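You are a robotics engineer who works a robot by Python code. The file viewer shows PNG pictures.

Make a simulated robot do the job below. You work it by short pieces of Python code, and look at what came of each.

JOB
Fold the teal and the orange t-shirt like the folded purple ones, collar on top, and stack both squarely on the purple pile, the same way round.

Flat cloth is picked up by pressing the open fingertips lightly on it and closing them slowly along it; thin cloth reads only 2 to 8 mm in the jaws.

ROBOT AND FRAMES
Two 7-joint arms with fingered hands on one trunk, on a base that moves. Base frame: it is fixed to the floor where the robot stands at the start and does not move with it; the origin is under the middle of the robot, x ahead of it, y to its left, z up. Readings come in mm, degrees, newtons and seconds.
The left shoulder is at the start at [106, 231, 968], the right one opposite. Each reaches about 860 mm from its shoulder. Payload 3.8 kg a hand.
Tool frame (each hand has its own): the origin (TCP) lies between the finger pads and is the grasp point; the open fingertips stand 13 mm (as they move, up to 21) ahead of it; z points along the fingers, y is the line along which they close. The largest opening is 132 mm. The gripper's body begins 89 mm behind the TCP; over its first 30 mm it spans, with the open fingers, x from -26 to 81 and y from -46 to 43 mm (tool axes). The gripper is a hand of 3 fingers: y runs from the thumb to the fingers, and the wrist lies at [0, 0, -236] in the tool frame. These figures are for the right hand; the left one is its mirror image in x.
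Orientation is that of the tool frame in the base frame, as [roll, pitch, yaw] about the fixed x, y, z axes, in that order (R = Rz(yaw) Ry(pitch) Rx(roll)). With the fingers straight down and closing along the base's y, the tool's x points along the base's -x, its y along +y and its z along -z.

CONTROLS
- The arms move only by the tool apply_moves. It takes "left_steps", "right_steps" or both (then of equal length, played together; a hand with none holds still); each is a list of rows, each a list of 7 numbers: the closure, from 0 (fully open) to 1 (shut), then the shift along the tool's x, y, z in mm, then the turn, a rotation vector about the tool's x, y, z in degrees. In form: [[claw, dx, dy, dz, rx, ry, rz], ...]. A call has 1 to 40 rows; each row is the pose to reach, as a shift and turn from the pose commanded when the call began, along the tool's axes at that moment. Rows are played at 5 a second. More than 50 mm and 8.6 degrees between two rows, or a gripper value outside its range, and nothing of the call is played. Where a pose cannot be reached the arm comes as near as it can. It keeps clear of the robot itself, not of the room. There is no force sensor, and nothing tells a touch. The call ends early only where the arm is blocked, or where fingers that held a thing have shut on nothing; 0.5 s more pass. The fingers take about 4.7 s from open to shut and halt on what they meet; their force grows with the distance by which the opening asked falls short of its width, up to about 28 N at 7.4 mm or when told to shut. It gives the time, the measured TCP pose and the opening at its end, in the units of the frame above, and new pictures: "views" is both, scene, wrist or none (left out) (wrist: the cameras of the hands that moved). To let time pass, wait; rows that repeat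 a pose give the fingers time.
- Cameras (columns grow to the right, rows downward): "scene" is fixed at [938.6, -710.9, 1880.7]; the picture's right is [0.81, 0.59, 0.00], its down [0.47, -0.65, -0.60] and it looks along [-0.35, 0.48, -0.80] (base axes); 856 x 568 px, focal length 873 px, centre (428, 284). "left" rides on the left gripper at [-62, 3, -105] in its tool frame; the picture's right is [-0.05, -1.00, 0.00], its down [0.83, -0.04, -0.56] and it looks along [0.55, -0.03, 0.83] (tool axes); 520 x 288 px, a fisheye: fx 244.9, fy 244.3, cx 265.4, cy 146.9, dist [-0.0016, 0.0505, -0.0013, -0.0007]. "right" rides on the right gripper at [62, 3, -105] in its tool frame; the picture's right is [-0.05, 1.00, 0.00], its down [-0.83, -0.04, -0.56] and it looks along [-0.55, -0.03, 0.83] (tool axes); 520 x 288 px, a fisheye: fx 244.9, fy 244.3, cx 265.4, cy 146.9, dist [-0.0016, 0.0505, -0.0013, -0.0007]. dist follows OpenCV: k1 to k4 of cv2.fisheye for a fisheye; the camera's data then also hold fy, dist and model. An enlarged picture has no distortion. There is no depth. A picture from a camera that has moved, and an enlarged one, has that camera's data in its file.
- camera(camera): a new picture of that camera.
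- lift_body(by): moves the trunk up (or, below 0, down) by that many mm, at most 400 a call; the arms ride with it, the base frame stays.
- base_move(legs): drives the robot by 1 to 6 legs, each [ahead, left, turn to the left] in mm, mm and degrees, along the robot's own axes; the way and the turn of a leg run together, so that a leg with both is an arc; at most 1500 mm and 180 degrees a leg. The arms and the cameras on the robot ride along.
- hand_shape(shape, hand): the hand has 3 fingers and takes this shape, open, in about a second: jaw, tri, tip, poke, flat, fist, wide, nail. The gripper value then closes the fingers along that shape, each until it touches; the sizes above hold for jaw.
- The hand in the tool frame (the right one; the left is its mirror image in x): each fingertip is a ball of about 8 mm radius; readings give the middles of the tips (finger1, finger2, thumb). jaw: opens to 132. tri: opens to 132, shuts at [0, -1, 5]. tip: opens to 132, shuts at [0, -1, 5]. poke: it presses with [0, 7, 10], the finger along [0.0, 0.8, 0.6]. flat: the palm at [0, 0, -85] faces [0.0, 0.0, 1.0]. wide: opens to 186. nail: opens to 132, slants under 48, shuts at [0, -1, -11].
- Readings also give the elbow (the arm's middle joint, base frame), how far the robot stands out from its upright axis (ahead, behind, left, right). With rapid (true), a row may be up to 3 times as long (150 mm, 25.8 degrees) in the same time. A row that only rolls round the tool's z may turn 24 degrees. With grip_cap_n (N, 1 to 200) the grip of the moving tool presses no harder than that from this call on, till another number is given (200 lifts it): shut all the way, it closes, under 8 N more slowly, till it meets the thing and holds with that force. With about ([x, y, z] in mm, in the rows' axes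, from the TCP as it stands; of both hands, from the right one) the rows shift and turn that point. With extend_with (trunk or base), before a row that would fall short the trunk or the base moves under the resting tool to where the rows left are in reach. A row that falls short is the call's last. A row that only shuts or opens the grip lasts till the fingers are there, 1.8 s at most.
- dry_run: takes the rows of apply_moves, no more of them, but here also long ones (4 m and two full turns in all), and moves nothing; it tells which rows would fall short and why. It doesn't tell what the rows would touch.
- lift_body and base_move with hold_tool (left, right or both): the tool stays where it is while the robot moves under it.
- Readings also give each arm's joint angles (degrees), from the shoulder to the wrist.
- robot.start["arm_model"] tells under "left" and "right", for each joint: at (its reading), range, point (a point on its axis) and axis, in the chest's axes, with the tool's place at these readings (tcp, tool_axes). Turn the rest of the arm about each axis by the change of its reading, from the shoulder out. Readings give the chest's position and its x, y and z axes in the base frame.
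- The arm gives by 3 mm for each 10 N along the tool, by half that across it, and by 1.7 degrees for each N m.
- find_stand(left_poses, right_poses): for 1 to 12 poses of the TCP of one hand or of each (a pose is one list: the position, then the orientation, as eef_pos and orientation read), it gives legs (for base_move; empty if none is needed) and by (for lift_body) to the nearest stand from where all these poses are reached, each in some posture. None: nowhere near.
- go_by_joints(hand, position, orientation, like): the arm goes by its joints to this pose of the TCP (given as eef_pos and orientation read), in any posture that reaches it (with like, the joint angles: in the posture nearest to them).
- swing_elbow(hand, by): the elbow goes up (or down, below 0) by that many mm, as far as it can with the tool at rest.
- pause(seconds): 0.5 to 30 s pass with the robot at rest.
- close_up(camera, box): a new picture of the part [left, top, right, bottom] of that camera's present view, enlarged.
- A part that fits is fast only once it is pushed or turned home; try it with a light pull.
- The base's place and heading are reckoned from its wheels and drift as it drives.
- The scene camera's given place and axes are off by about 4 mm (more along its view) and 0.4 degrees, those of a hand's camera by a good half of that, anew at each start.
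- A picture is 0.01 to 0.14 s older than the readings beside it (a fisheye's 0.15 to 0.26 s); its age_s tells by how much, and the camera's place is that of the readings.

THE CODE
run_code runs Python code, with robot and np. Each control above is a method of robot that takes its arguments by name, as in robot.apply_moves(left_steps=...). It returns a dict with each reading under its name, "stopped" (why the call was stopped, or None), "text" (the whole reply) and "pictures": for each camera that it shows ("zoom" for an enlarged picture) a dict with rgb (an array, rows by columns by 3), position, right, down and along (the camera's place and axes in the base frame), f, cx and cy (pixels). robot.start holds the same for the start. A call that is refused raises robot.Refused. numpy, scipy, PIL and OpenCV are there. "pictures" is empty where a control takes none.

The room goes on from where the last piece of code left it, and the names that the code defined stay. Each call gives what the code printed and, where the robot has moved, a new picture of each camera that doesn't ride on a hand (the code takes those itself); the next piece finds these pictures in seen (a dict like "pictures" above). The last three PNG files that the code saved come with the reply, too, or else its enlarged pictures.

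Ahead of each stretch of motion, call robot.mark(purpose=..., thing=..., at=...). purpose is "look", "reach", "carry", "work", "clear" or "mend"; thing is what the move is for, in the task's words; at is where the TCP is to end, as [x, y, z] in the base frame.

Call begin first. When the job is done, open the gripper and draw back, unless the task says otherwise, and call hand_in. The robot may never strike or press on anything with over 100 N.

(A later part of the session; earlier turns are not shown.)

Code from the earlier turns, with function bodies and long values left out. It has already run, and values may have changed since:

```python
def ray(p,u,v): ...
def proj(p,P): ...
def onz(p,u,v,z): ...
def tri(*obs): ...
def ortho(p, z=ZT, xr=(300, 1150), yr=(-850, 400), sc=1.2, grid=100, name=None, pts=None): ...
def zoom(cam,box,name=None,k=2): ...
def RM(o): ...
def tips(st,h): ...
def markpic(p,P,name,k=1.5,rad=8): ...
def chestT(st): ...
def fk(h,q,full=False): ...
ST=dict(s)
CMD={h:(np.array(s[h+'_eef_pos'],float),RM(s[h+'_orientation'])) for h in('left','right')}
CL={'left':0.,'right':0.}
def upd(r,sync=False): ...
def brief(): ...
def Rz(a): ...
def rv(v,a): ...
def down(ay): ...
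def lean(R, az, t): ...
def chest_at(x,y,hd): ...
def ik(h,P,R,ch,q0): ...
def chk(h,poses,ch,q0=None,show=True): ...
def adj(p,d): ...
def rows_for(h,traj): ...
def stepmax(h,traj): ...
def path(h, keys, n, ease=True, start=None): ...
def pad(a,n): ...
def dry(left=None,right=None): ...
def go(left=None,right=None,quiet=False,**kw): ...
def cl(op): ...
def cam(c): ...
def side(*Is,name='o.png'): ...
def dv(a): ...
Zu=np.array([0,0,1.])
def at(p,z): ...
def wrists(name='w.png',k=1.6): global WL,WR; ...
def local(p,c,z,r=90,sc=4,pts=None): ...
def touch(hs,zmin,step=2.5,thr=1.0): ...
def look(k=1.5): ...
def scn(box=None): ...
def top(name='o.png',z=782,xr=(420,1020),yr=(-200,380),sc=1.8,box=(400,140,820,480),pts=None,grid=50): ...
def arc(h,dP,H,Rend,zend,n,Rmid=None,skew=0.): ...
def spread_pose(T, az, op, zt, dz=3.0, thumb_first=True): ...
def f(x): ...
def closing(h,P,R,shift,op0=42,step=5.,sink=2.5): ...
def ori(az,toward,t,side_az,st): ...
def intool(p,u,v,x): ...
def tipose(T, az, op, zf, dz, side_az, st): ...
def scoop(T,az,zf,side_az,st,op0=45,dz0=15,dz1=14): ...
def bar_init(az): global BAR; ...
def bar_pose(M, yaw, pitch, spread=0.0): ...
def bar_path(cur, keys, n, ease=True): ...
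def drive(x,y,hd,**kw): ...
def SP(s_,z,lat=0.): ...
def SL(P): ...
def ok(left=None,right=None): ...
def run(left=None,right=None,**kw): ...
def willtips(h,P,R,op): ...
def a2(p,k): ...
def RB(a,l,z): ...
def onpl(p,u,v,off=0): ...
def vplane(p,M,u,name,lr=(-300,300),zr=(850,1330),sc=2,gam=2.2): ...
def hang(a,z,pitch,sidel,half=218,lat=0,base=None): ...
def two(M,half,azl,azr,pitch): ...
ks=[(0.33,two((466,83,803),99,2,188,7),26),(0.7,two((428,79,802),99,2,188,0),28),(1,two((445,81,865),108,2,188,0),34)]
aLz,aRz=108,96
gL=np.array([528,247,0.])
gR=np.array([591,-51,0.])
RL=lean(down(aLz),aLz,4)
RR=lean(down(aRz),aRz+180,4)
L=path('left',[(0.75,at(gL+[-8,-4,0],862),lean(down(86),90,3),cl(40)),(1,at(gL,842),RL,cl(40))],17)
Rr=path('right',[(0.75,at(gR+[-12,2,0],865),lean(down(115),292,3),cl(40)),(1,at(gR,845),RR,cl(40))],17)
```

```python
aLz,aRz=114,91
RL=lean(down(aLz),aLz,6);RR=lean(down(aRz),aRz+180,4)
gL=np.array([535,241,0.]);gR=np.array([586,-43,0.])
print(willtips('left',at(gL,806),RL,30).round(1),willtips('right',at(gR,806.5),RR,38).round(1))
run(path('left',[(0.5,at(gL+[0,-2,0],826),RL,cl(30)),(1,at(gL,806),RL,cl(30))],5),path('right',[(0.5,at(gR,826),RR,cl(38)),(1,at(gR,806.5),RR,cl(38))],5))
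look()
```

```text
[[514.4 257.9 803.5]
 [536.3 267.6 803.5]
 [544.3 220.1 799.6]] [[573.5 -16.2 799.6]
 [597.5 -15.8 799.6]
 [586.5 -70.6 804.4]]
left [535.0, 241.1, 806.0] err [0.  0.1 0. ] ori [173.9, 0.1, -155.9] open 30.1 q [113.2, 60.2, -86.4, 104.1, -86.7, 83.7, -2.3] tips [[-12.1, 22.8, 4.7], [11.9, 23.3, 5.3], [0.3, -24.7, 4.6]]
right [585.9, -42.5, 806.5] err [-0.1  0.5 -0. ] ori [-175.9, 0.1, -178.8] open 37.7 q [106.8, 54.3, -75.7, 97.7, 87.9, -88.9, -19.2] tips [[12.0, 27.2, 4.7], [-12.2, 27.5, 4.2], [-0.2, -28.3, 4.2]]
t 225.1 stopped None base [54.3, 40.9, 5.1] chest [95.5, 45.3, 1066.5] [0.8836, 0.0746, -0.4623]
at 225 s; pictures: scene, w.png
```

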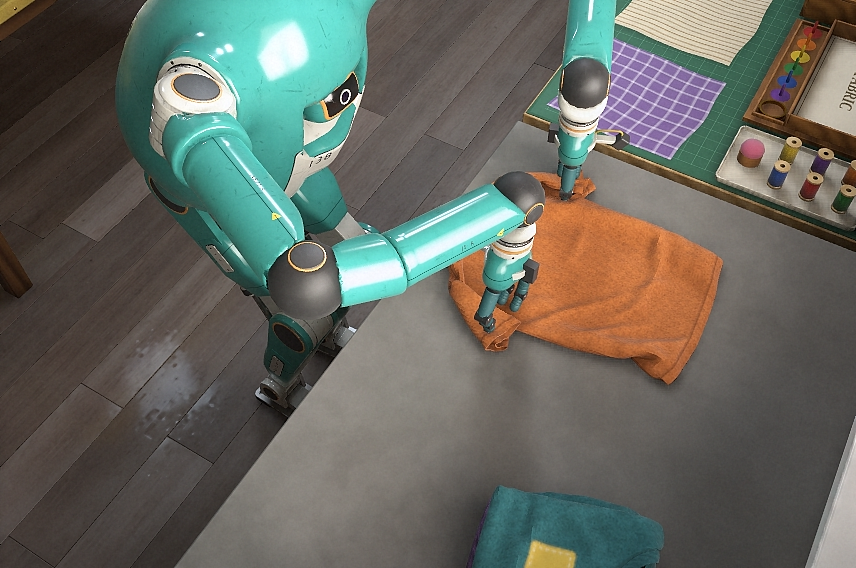

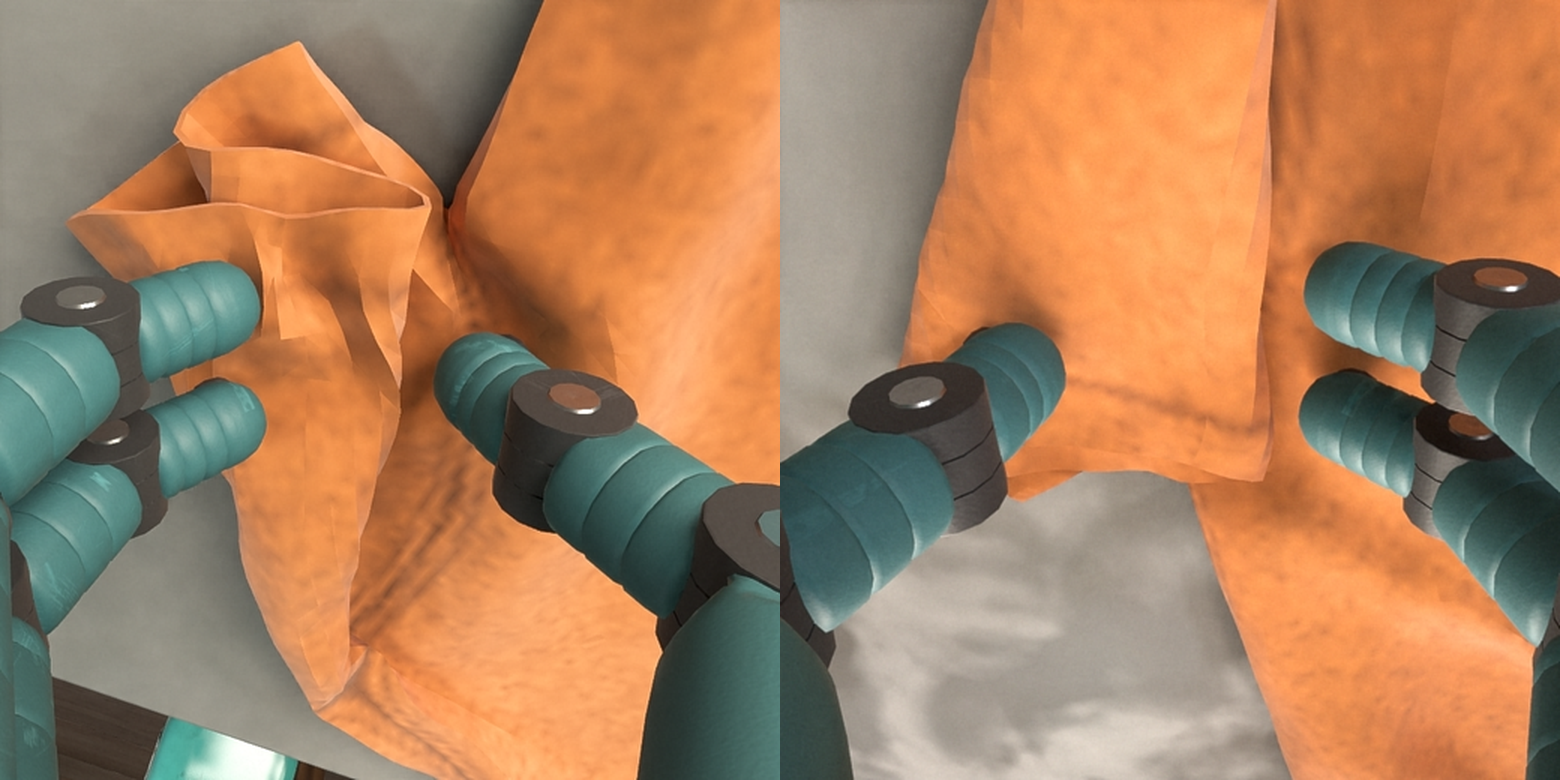

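```python
run(closing('left',at(gL,803.5),RL,dv(aLz)*11,30,sink=1.5),closing('right',at(gR,804.5),RR,dv(aRz+180)*15,38,sink=1.5))
look()
```

```text
left [530.2, 251.2, 802.4] err [-0.3  0.2  0.4] ori [173.9, 0.1, -155.9] open 0.0 q [112.7, 62.1, -86.4, 105.7, -87.2, 83.3, -2.6] tips [[-12.7, 0.6, 3.3], [12.0, -0.9, 3.4], [-0.5, 4.2, 0.4]]
right [586.4, -58.0, 803.2] err [ 0.1 -0.   0.2] ori [-176.0, 0.2, -178.8] open 0.0 q [107.0, 56.9, -77.0, 99.0, 88.4, -87.6, -20.2] tips [[12.4, 0.0, 2.5], [-11.6, 1.2, 1.8], [0.1, 3.0, -1.8]]
t 227.4 stopped None base [54.3, 40.9, 5.1] chest [96.1, 45.5, 1064.8] [0.8824, 0.0745, -0.4645]
at 228 s; pictures: scene, w.png
```

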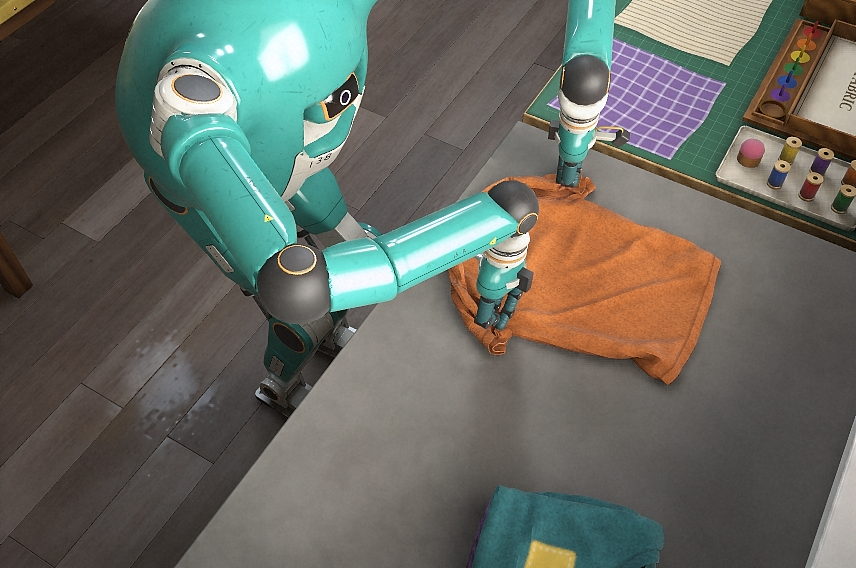

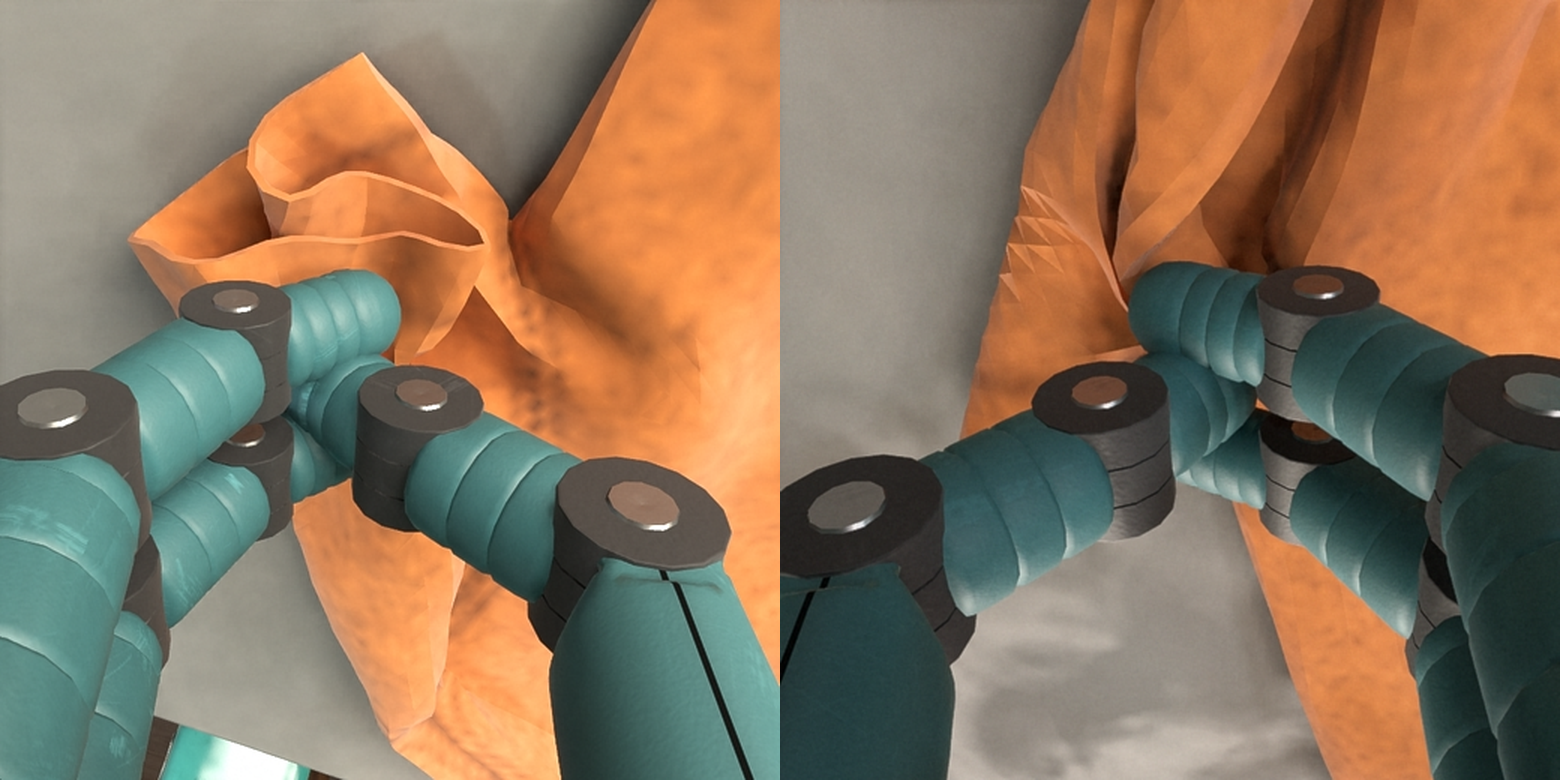

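```python
robot.mark(purpose='mend',thing='orange t-shirt (pinch both sleeves anew)',at=[586,-55,800])
PL,PR=CMD['left'][0].copy(),CMD['right'][0].copy()
run(path('left',[(0.4,PL+[0,0,22],RL,cl(12)),(1,PL+[0,-2,32],RL,cl(40))],8,ease=False,start=(PL,RL,cl(2))),path('right',[(0.4,PR+[0,0,22],RR,cl(12)),(1,PR+[0,0,34],RR,cl(40))],8,ease=False,start=(PR,RR,cl(2))))
look();side(local(cam('left'),gL,795,pts=tips(ST,'left')),local(cam('right'),gR,798,pts=tips(ST,'right')));zoom('scene',[400,130,700,400],'z1.png',1.6)
```

```text
left [530.8, 249.6, 834.1] err [0.3 0.6 0.1] ori [173.9, 0.1, -155.9] open 40.2 q [115.3, 63.0, -84.5, 105.9, -84.3, 86.5, -3.0] tips [[-11.3, 28.5, 5.8], [12.6, 27.6, 4.8], [0.2, -30.7, 4.0]]
right [586.7, -57.8, 836.9] err [ 0.4  0.2 -0.1] ori [-176.0, 0.1, -178.8] open 38.4 q [109.6, 57.9, -74.9, 99.3, 91.2, -90.9, -20.5] tips [[11.7, 26.8, 6.4], [-11.8, 28.4, 4.7], [0.5, -29.2, 4.1]]
t 229.9 stopped None base [54.3, 40.9, 5.1] chest [96.1, 45.6, 1064.8] [0.8824, 0.0745, -0.4645]
at 230 s; pictures: scene, w.png, o.png, z1.png
```

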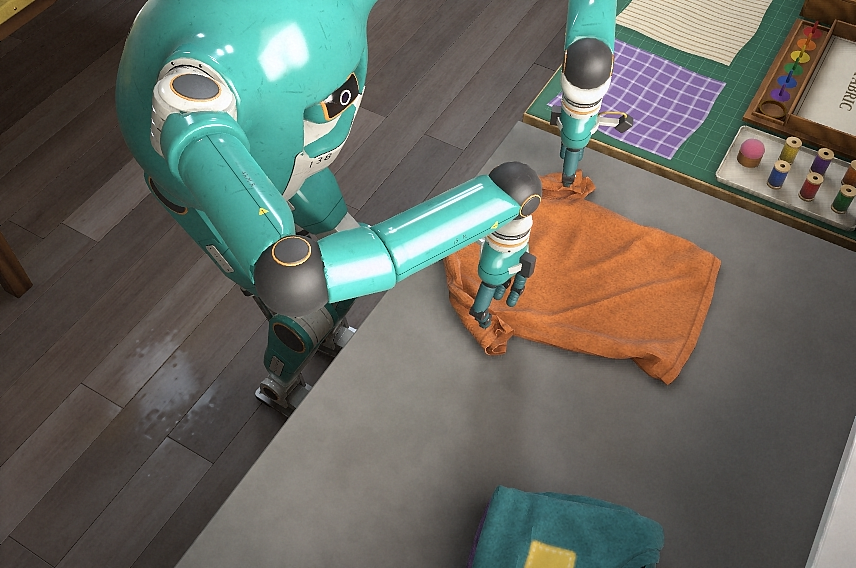

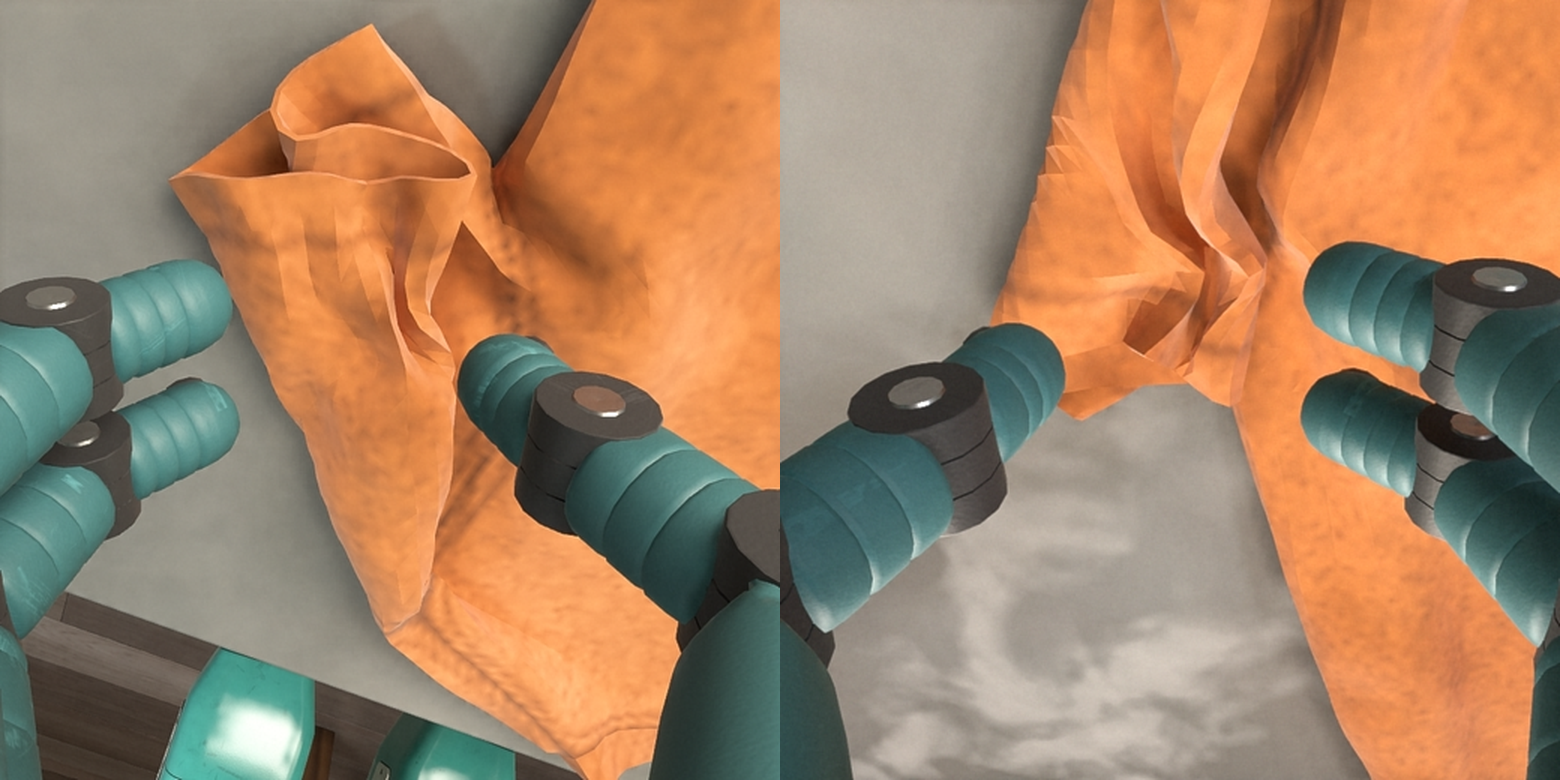

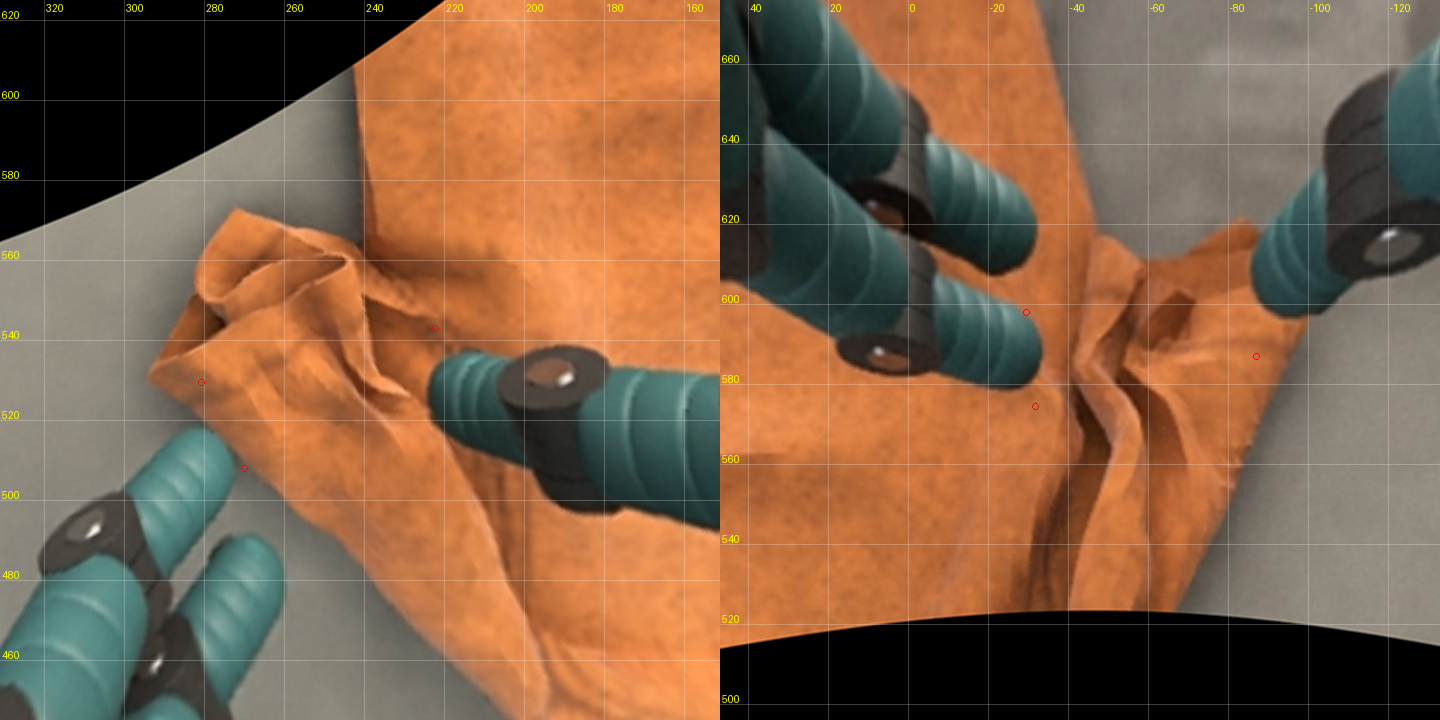

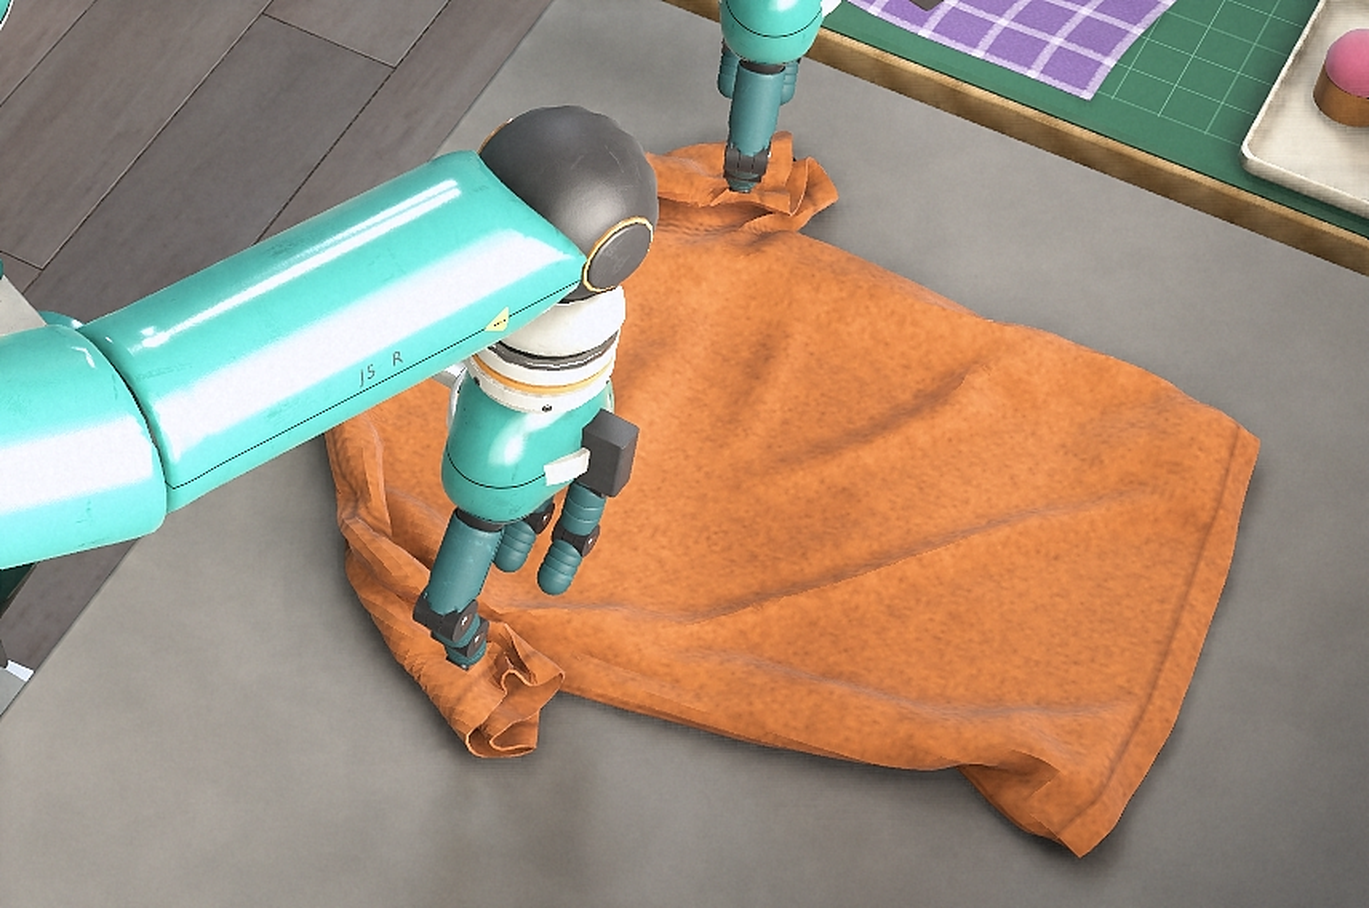

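```python
def gpose(F,az,op,zfix,zmov,fixed,side_az=0,st=0):
    half=op/2+8.4
    if fixed=='thumb':
        ln=np.degrees(np.arcsin((zfix-zmov-1.)/(2*half)));R=lean(lean(down(az),az+180,ln+1e-6),side_az,st+1e-6);P=at(F,zfix)-R@np.array([0,-half,4.])
    else:
        ln=np.degrees(np.arcsin((zfix-zmov+1.)/(2*half)));R=lean(lean(down(az),az,ln+1e-6),side_az,st+1e-6);P=at(F,zfix)-R@np.array([0,half,5.])
    return (P,R,cl(op))
def gather(F,az,op0,zfix,zmov,fixed,side_az=0,st=0,sink=2.,dz1=None):
    ops=list(np.arange(op0-5,14.9,-5));out=[];dz0=zfix-zmov;dz1=dz0 if dz1 is None else dz1
    for o in ops:
        f=(op0-o)/(op0-ops[-1]);out.append(gpose(F,az,o,zmov+dz0+(dz1-dz0)*f,zmov,fixed,side_az,st))
    P,R,_=out[-1]
    return out+[(P-Zu*sink*min(1,(i+1)/2),R,1.) for i in range(4)]
FL=np.array([549,230,0.]);FR=np.array([588,-35,0.]);aLz,aRz=118,90
pL=gpose(FL,aLz,58,795.5,787.8,'thumb');pR=gpose(FR,aRz,58,798,790.3,'fingers')
print(willtips('left',pL[0],pL[1],58).round(1),willtips('right',pR[0],pR[1],58).round(1))
run(path('left',[(0.55,pL[0]+[0,0,22],pL[1],pL[2]),(1,)+pL],7),path('right',[(0.55,pR[0]+[0,0,22],pR[1],pR[2]),(1,)+pR],7))
print(tips(ST,'left').round(1),tips(ST,'right').round(1));look()
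```

```text
[[503.5 290.1 787.8]
 [524.7 301.3 787.8]
 [549.  230.  795.5]] [[ 576.   -35.   798. ]
 [ 600.   -35.   798. ]
 [ 588.  -109.4  790.3]]
left [530.9, 263.7, 796.6] err [-0.4  0.5  0.5] ori [-174.8, -0.1, -152.0] open 57.5 q [107.3, 70.9, -84.0, 110.7, -88.3, 71.7, -3.3] tips [[-12.0, 36.2, 5.0], [12.3, 37.2, 4.9], [0.3, -37.8, 4.2]]
right [588.3, -72.8, 800.2] err [ 0.3 -0.1  1.6] ori [173.8, 0.0, -179.8] open 56.7 q [100.3, 64.2, -72.0, 101.6, 90.9, -79.1, -25.5] tips [[11.9, 36.8, 6.7], [-11.9, 35.5, 5.1], [-0.6, -37.2, 3.2]]
t 231.8 stopped None base [54.3, 40.9, 5.1] chest [95.0, 45.8, 1068.0] [0.885, 0.0746, -0.4596]
[[524.8 300.8 788.3]
 [502.8 290.2 788.4]
 [548.5 230.  795.8]] [[ 576.3  -35.5  797.5]
 [ 600.1  -36.9  799. ]
 [ 589.  -109.4  793. ]]
at 232 s; pictures: scene, w.png
```

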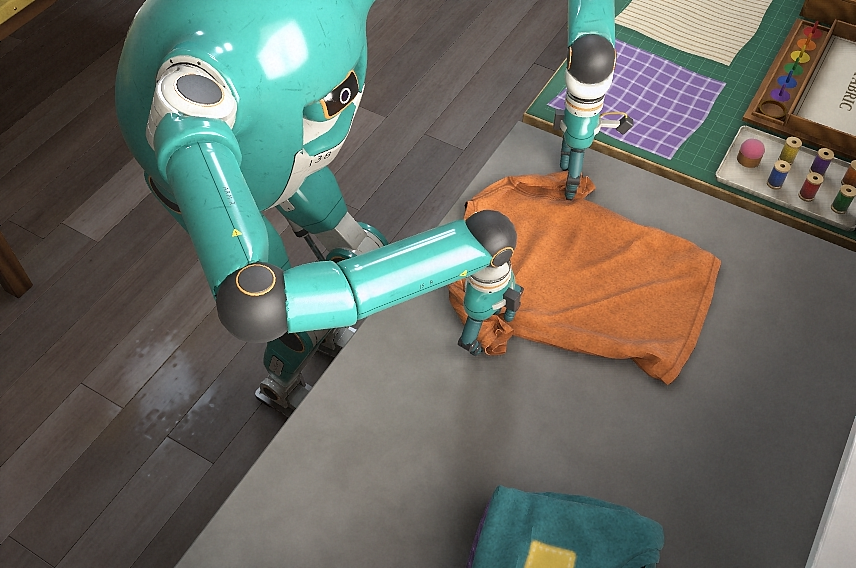

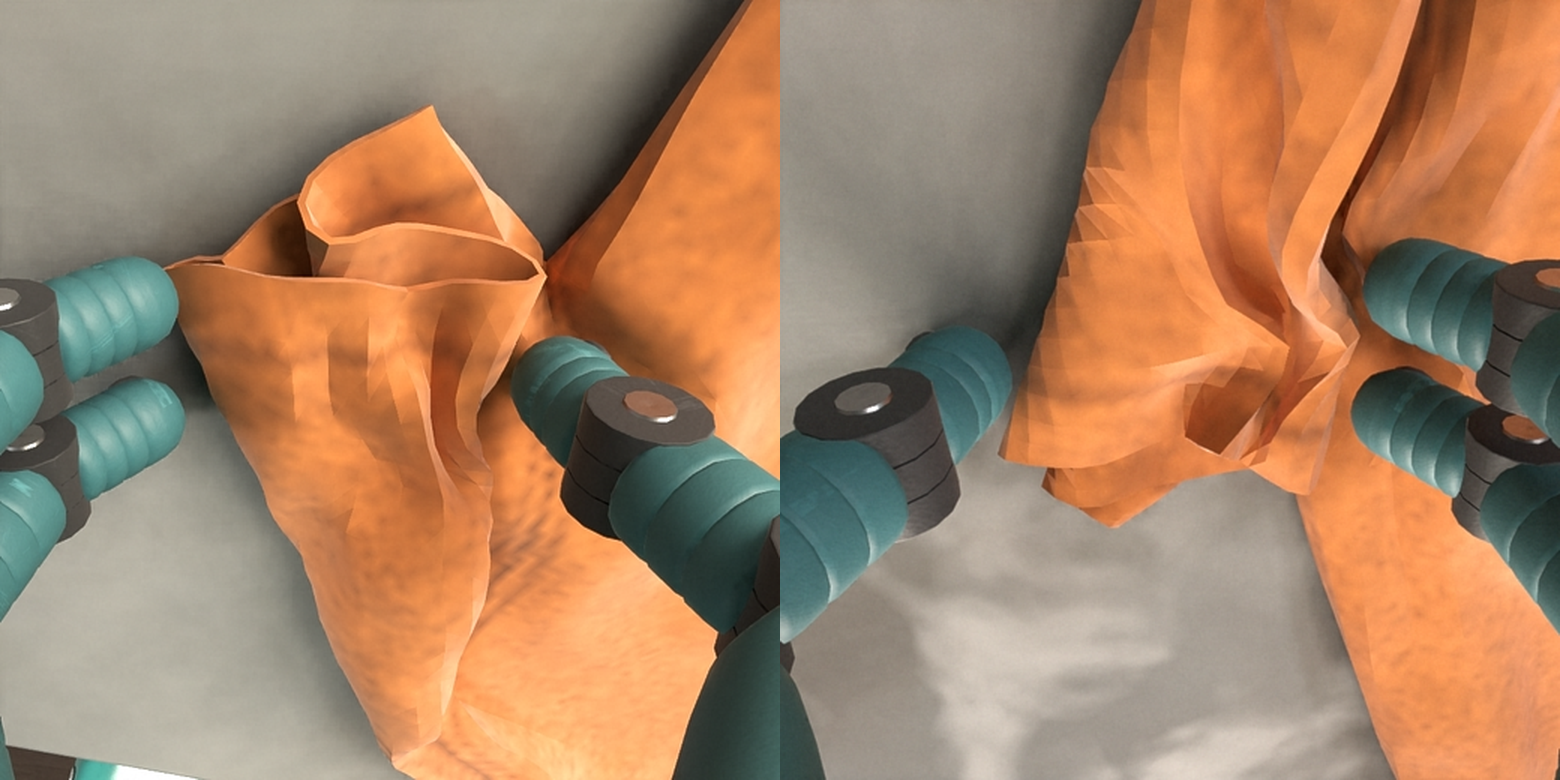

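```python
run(gather(FL,aLz,58,795.5,787.8,'thumb',dz1=6,sink=1),gather(FR,aRz,58,798.5,792,'fingers',dz1=4,sink=1))
print(tips(ST,'left').round(1),tips(ST,'right').round(1));look()
```

```text
left [541.4, 246.1, 794.6] err [0.8 0.4 0.3] ori [-172.1, 0.2, -152.0] open 9.5 q [106.6, 69.2, -83.1, 109.7, -89.2, 69.5, -2.5] tips [[-12.6, 9.2, 2.7], [12.2, 8.1, 3.3], [-0.3, -6.6, 1.1]]
right [587.9, -53.2, 797.8] err [-0.1 -0.3  0.4] ori [171.7, 0.1, -179.8] open 11.3 q [99.9, 62.4, -71.3, 101.2, 90.6, -77.7, -24.4] tips [[12.1, 10.0, 4.4], [-11.9, 10.0, 2.8], [-0.4, -9.3, 1.3]]
t 234.7 stopped None base [54.3, 40.9, 5.1] chest [95.4, 45.7, 1067.9] [0.8848, 0.0747, -0.46]
[[548.4 259.7 790.7]
 [527.1 247.1 790.2]
 [544.8 240.3 794.4]] [[575.8 -42.7 794.9]
 [599.8 -42.9 796.5]
 [588.3 -62.2 795.2]]
at 235 s; pictures: scene, w.png
```

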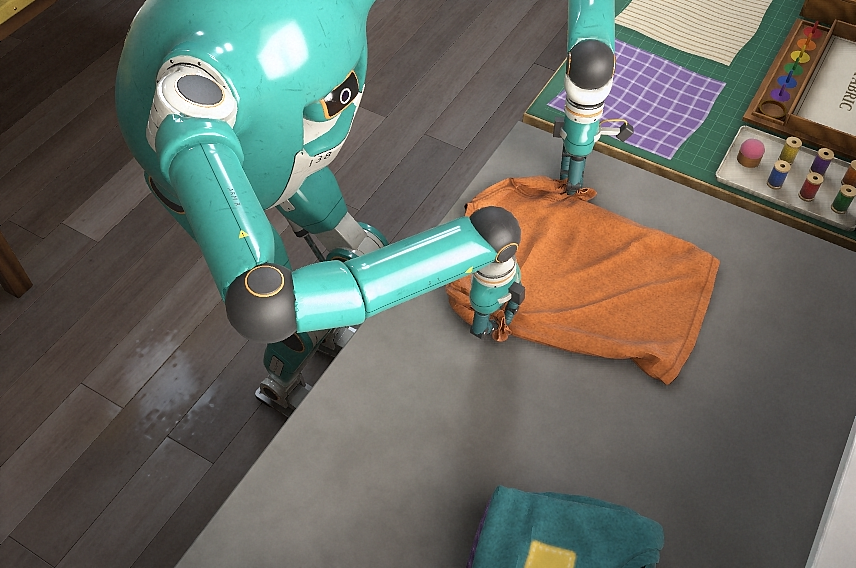

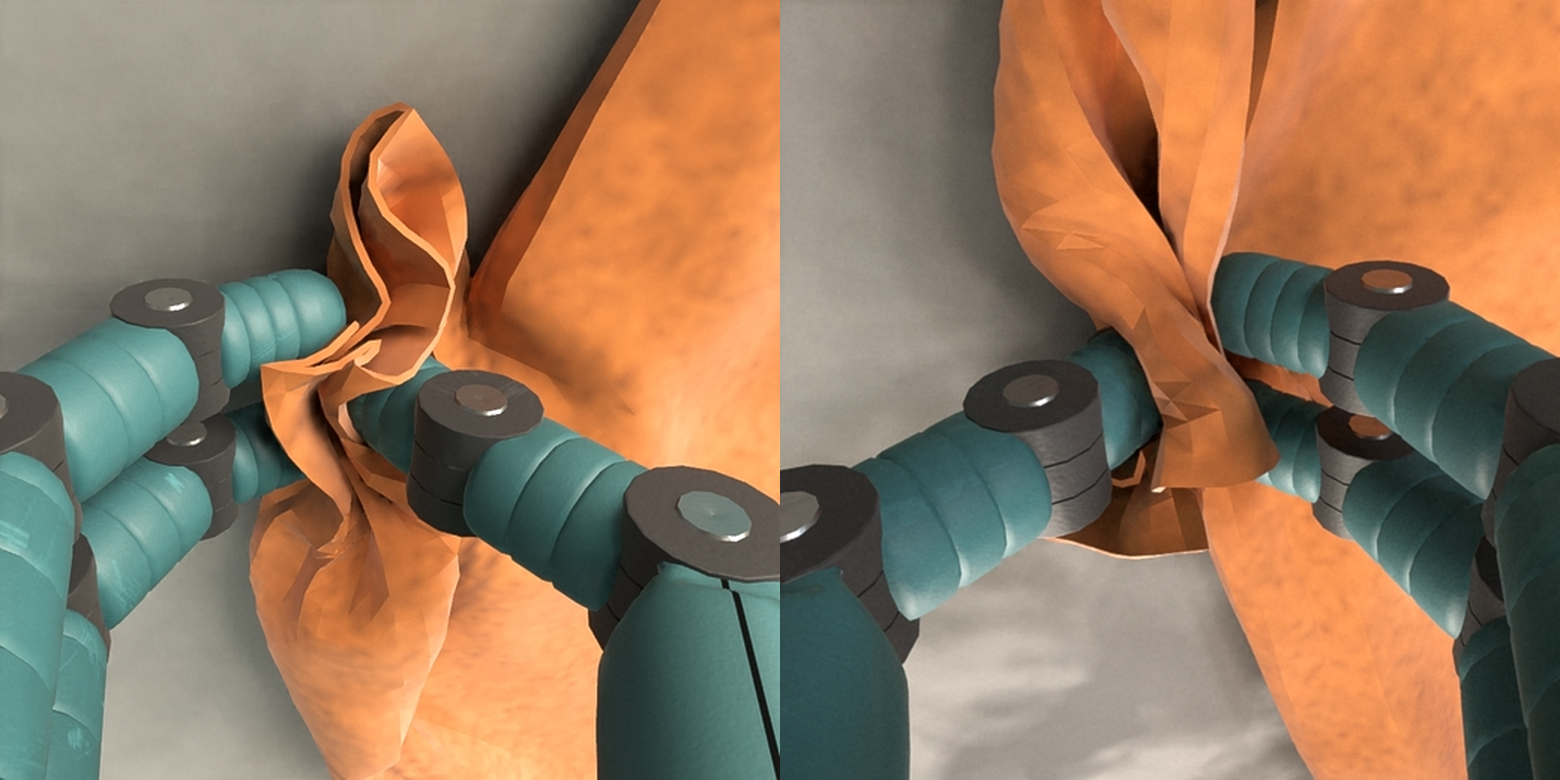

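```python
M=np.array([540,97,0.]);la=dv(98)
robot.mark(purpose='work',thing='orange t-shirt (spread the sleeves)',at=[float(v) for v in at(M-la*208,845)])
L=path('left',[(0.35,CMD['left'][0]+[-4,8,42],lean(down(125),305,8),1),(1,at(M+la*204,850),lean(down(168),278,12),1)],11)
Rr=path('right',[(0.35,CMD['right'][0]+[-2,-8,42],lean(down(82),90,8),1),(1,at(M-la*204,852),lean(down(35),98,12),1)],11)
run(L,Rr)
wrists();p=top(xr=(360,960),yr=(-220,400),sc=1.7);zoom('scene',[420,130,740,410],'z1.png',1.6)
```

```text
left [511.3, 298.7, 849.2] err [-0.3 -0.3 -0.8] ori [-175.8, -11.2, -102.3] open 9.2 q [109.1, 83.8, -80.4, 114.2, -76.2, 71.0, 36.5] tips [[-12.1, 8.1, 3.7], [12.2, 8.1, 3.3], [0.1, -6.4, 0.3]]
right [568.3, -103.9, 851.5] err [-0.1  1.1 -0.5] ori [174.7, -10.8, 125.2] open 9.1 q [102.8, 75.4, -69.5, 107.4, 101.8, -78.3, 25.1] tips [[12.1, 9.2, 4.0], [-11.7, 9.9, 3.6], [0.4, -6.7, 0.8]]
t 237.4 stopped None base [54.3, 40.9, 5.1] chest [96.1, 45.8, 1064.3] [0.882, 0.0745, -0.4652]
at 239 s; pictures: scene, w.png, o.png, z1.png
```

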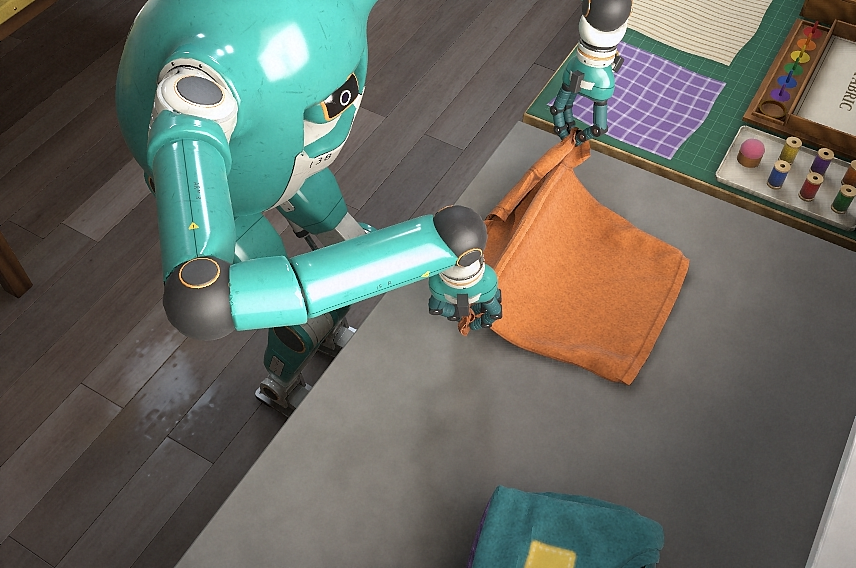

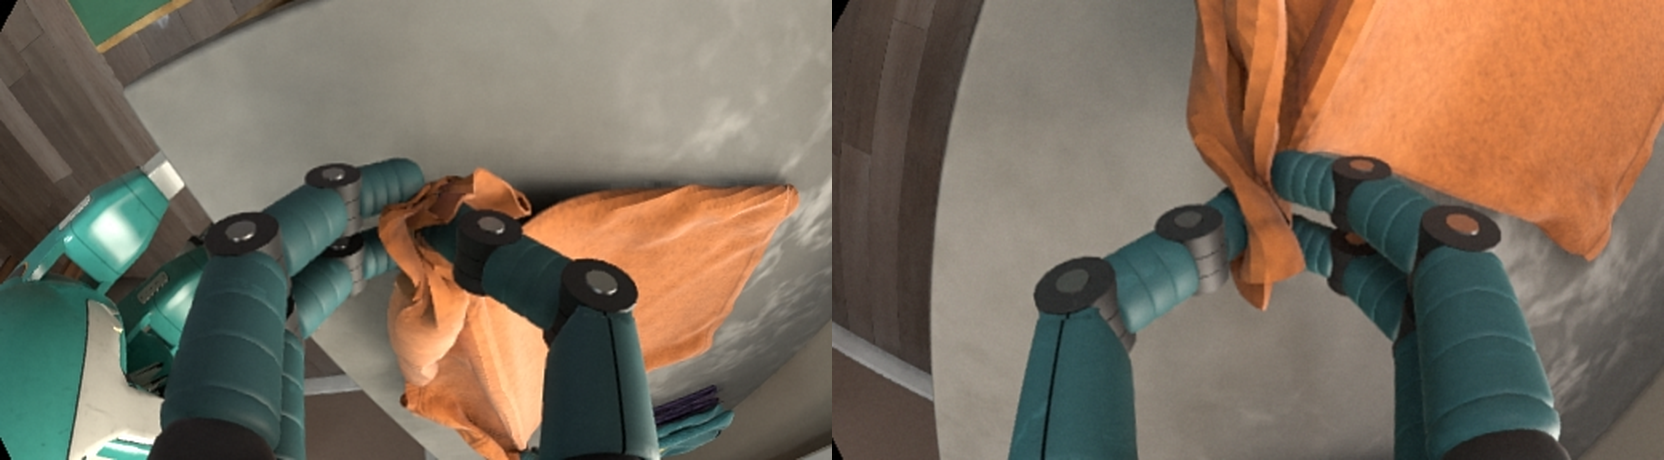

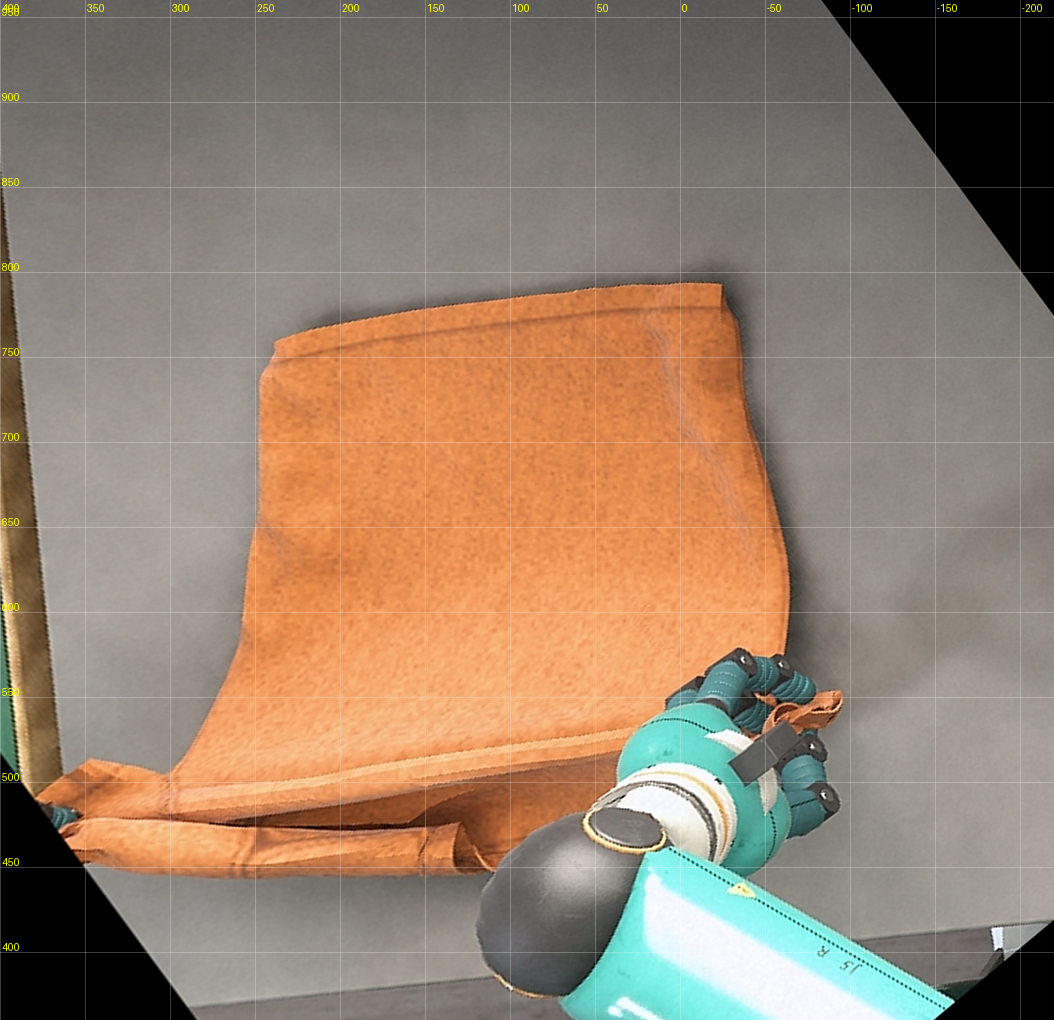

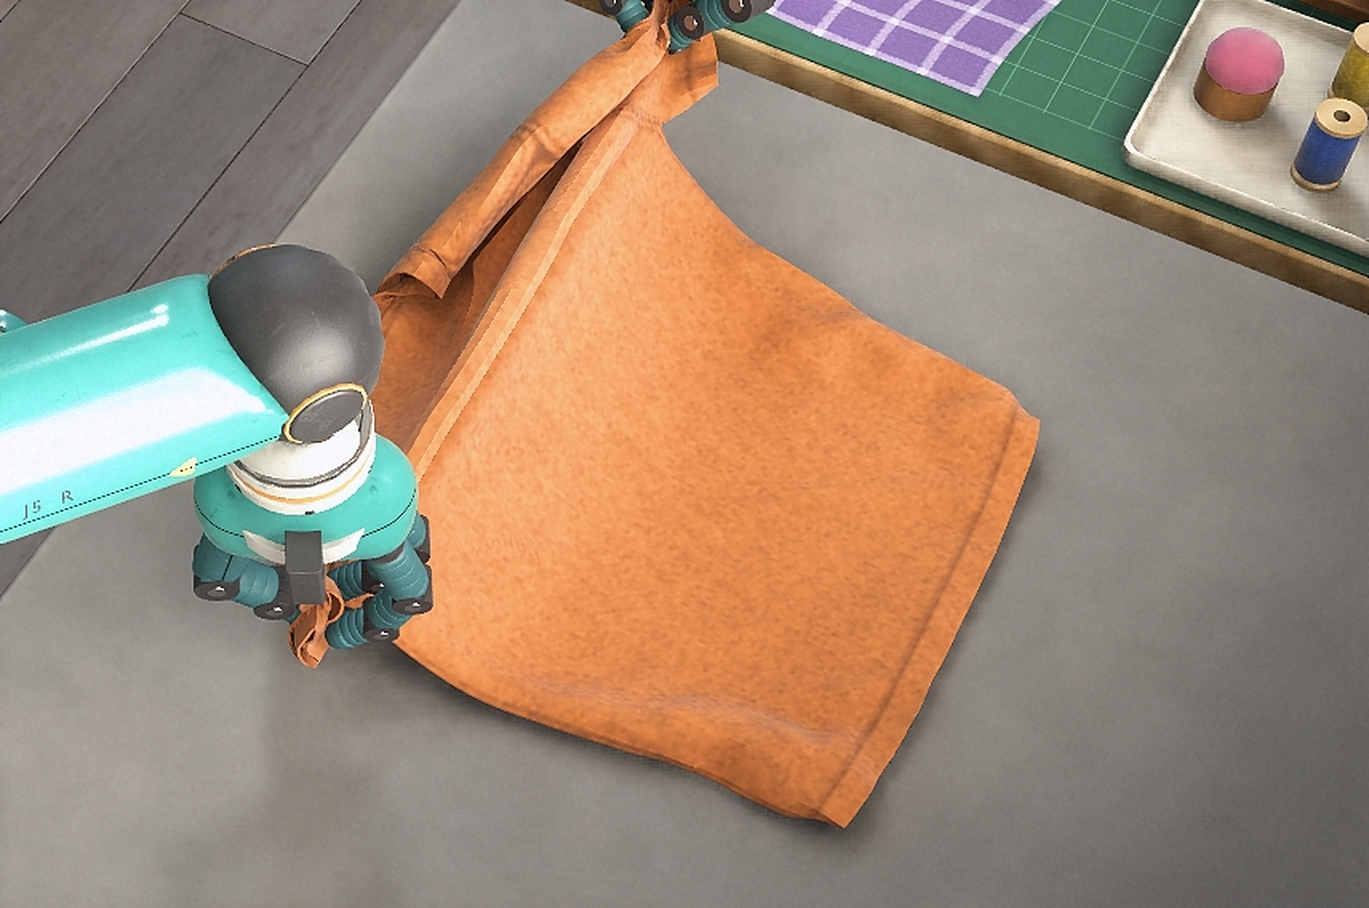

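```python
AXo=5.5;lat=dv(AXo+90)
def wide(x,z,pitch,half=203,sl=12,y0=84,azl=168,azr=35):
    M=np.array([x,y0+(x-540)*np.tan(np.radians(AXo)),z])
    return (M+lat*half,lean(lean(down(azl),AXo-90,sl),AXo,pitch)),(M-lat*half,lean(lean(down(azr),AXo+90,sl),AXo,pitch))
ks=[(0.36,wide(625,985,18)),(0.7,wide(745,1115,38)),(1,wide(880,1135,56))]
L=path('left',[(t,)+k[0]+(1,) for t,k in ks],18);Rr=path('right',[(t,)+k[1]+(1,) for t,k in ks],18)
ch=chestT(ST)
chk('left',[k[0] for t,k in ks],ch);chk('right',[k[1] for t,k in ks],ch)
robot.mark(purpose='mend',thing='orange t-shirt (hang it wide so the tucked side falls out)',at=[float(v) for v in Rr[-1][0]])
run(L,Rr)
wrists();zoom('scene',[560,20,856,420],'z1.png',1.6)
```

```text
left [606. 294. 985.] e 0.0 [121.  80. -74. 104. -80.  77.  34.] elb [ 309.  533. 1160.]
left [ 726.  306. 1115.] e 0.0 [130.  71. -71.  81. -90.  74.  22.] elb [ 344.  490. 1187.]
left [ 861.  319. 1135.] e 0.0 [127.  57. -71.  55. -98.  53.   7.] elb [ 395.  432. 1167.]
right [ 644. -110.  985.] e 0.0 [115.  78. -65. 102.  98. -81.  20.] elb [ 398. -395. 1140.]
right [ 764.  -98. 1115.] e 0.0 [125.  68. -63.  79.  87. -77.   8.] elb [ 426. -343. 1172.]
right [ 899.  -85. 1135.] e 0.0 [124.  54. -63.  52.  78. -56.  -8.] elb [ 463. -273. 1155.]
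left [860.9, 317.9, 1134.7] err [ 0.4 -0.9 -0.3] ori [-123.7, 8.2, -104.1] open 9.1 q [125.9, 56.5, -70.2, 54.7, -99.5, 53.8, 7.4] tips [[-12.1, 8.1, 3.7], [12.1, 7.4, 2.2], [0.1, -6.4, 0.3]]
right [899.2, -84.7, 1134.5] err [-0.3  0.6 -0.5] ori [125.2, 18.0, 122.2] open 8.3 q [122.6, 53.3, -60.7, 51.8, 75.9, -56.8, -8.4] tips [[11.6, 10.3, 4.6], [-11.3, 9.3, 4.0], [-0.3, -6.7, 0.8]]
t 242.6 stopped None base [54.4, 40.9, 5.1] chest [95.8, 45.4, 1066.0] [0.8833, 0.0746, -0.4628]
at 244 s; pictures: scene, w.png, z1.png
```

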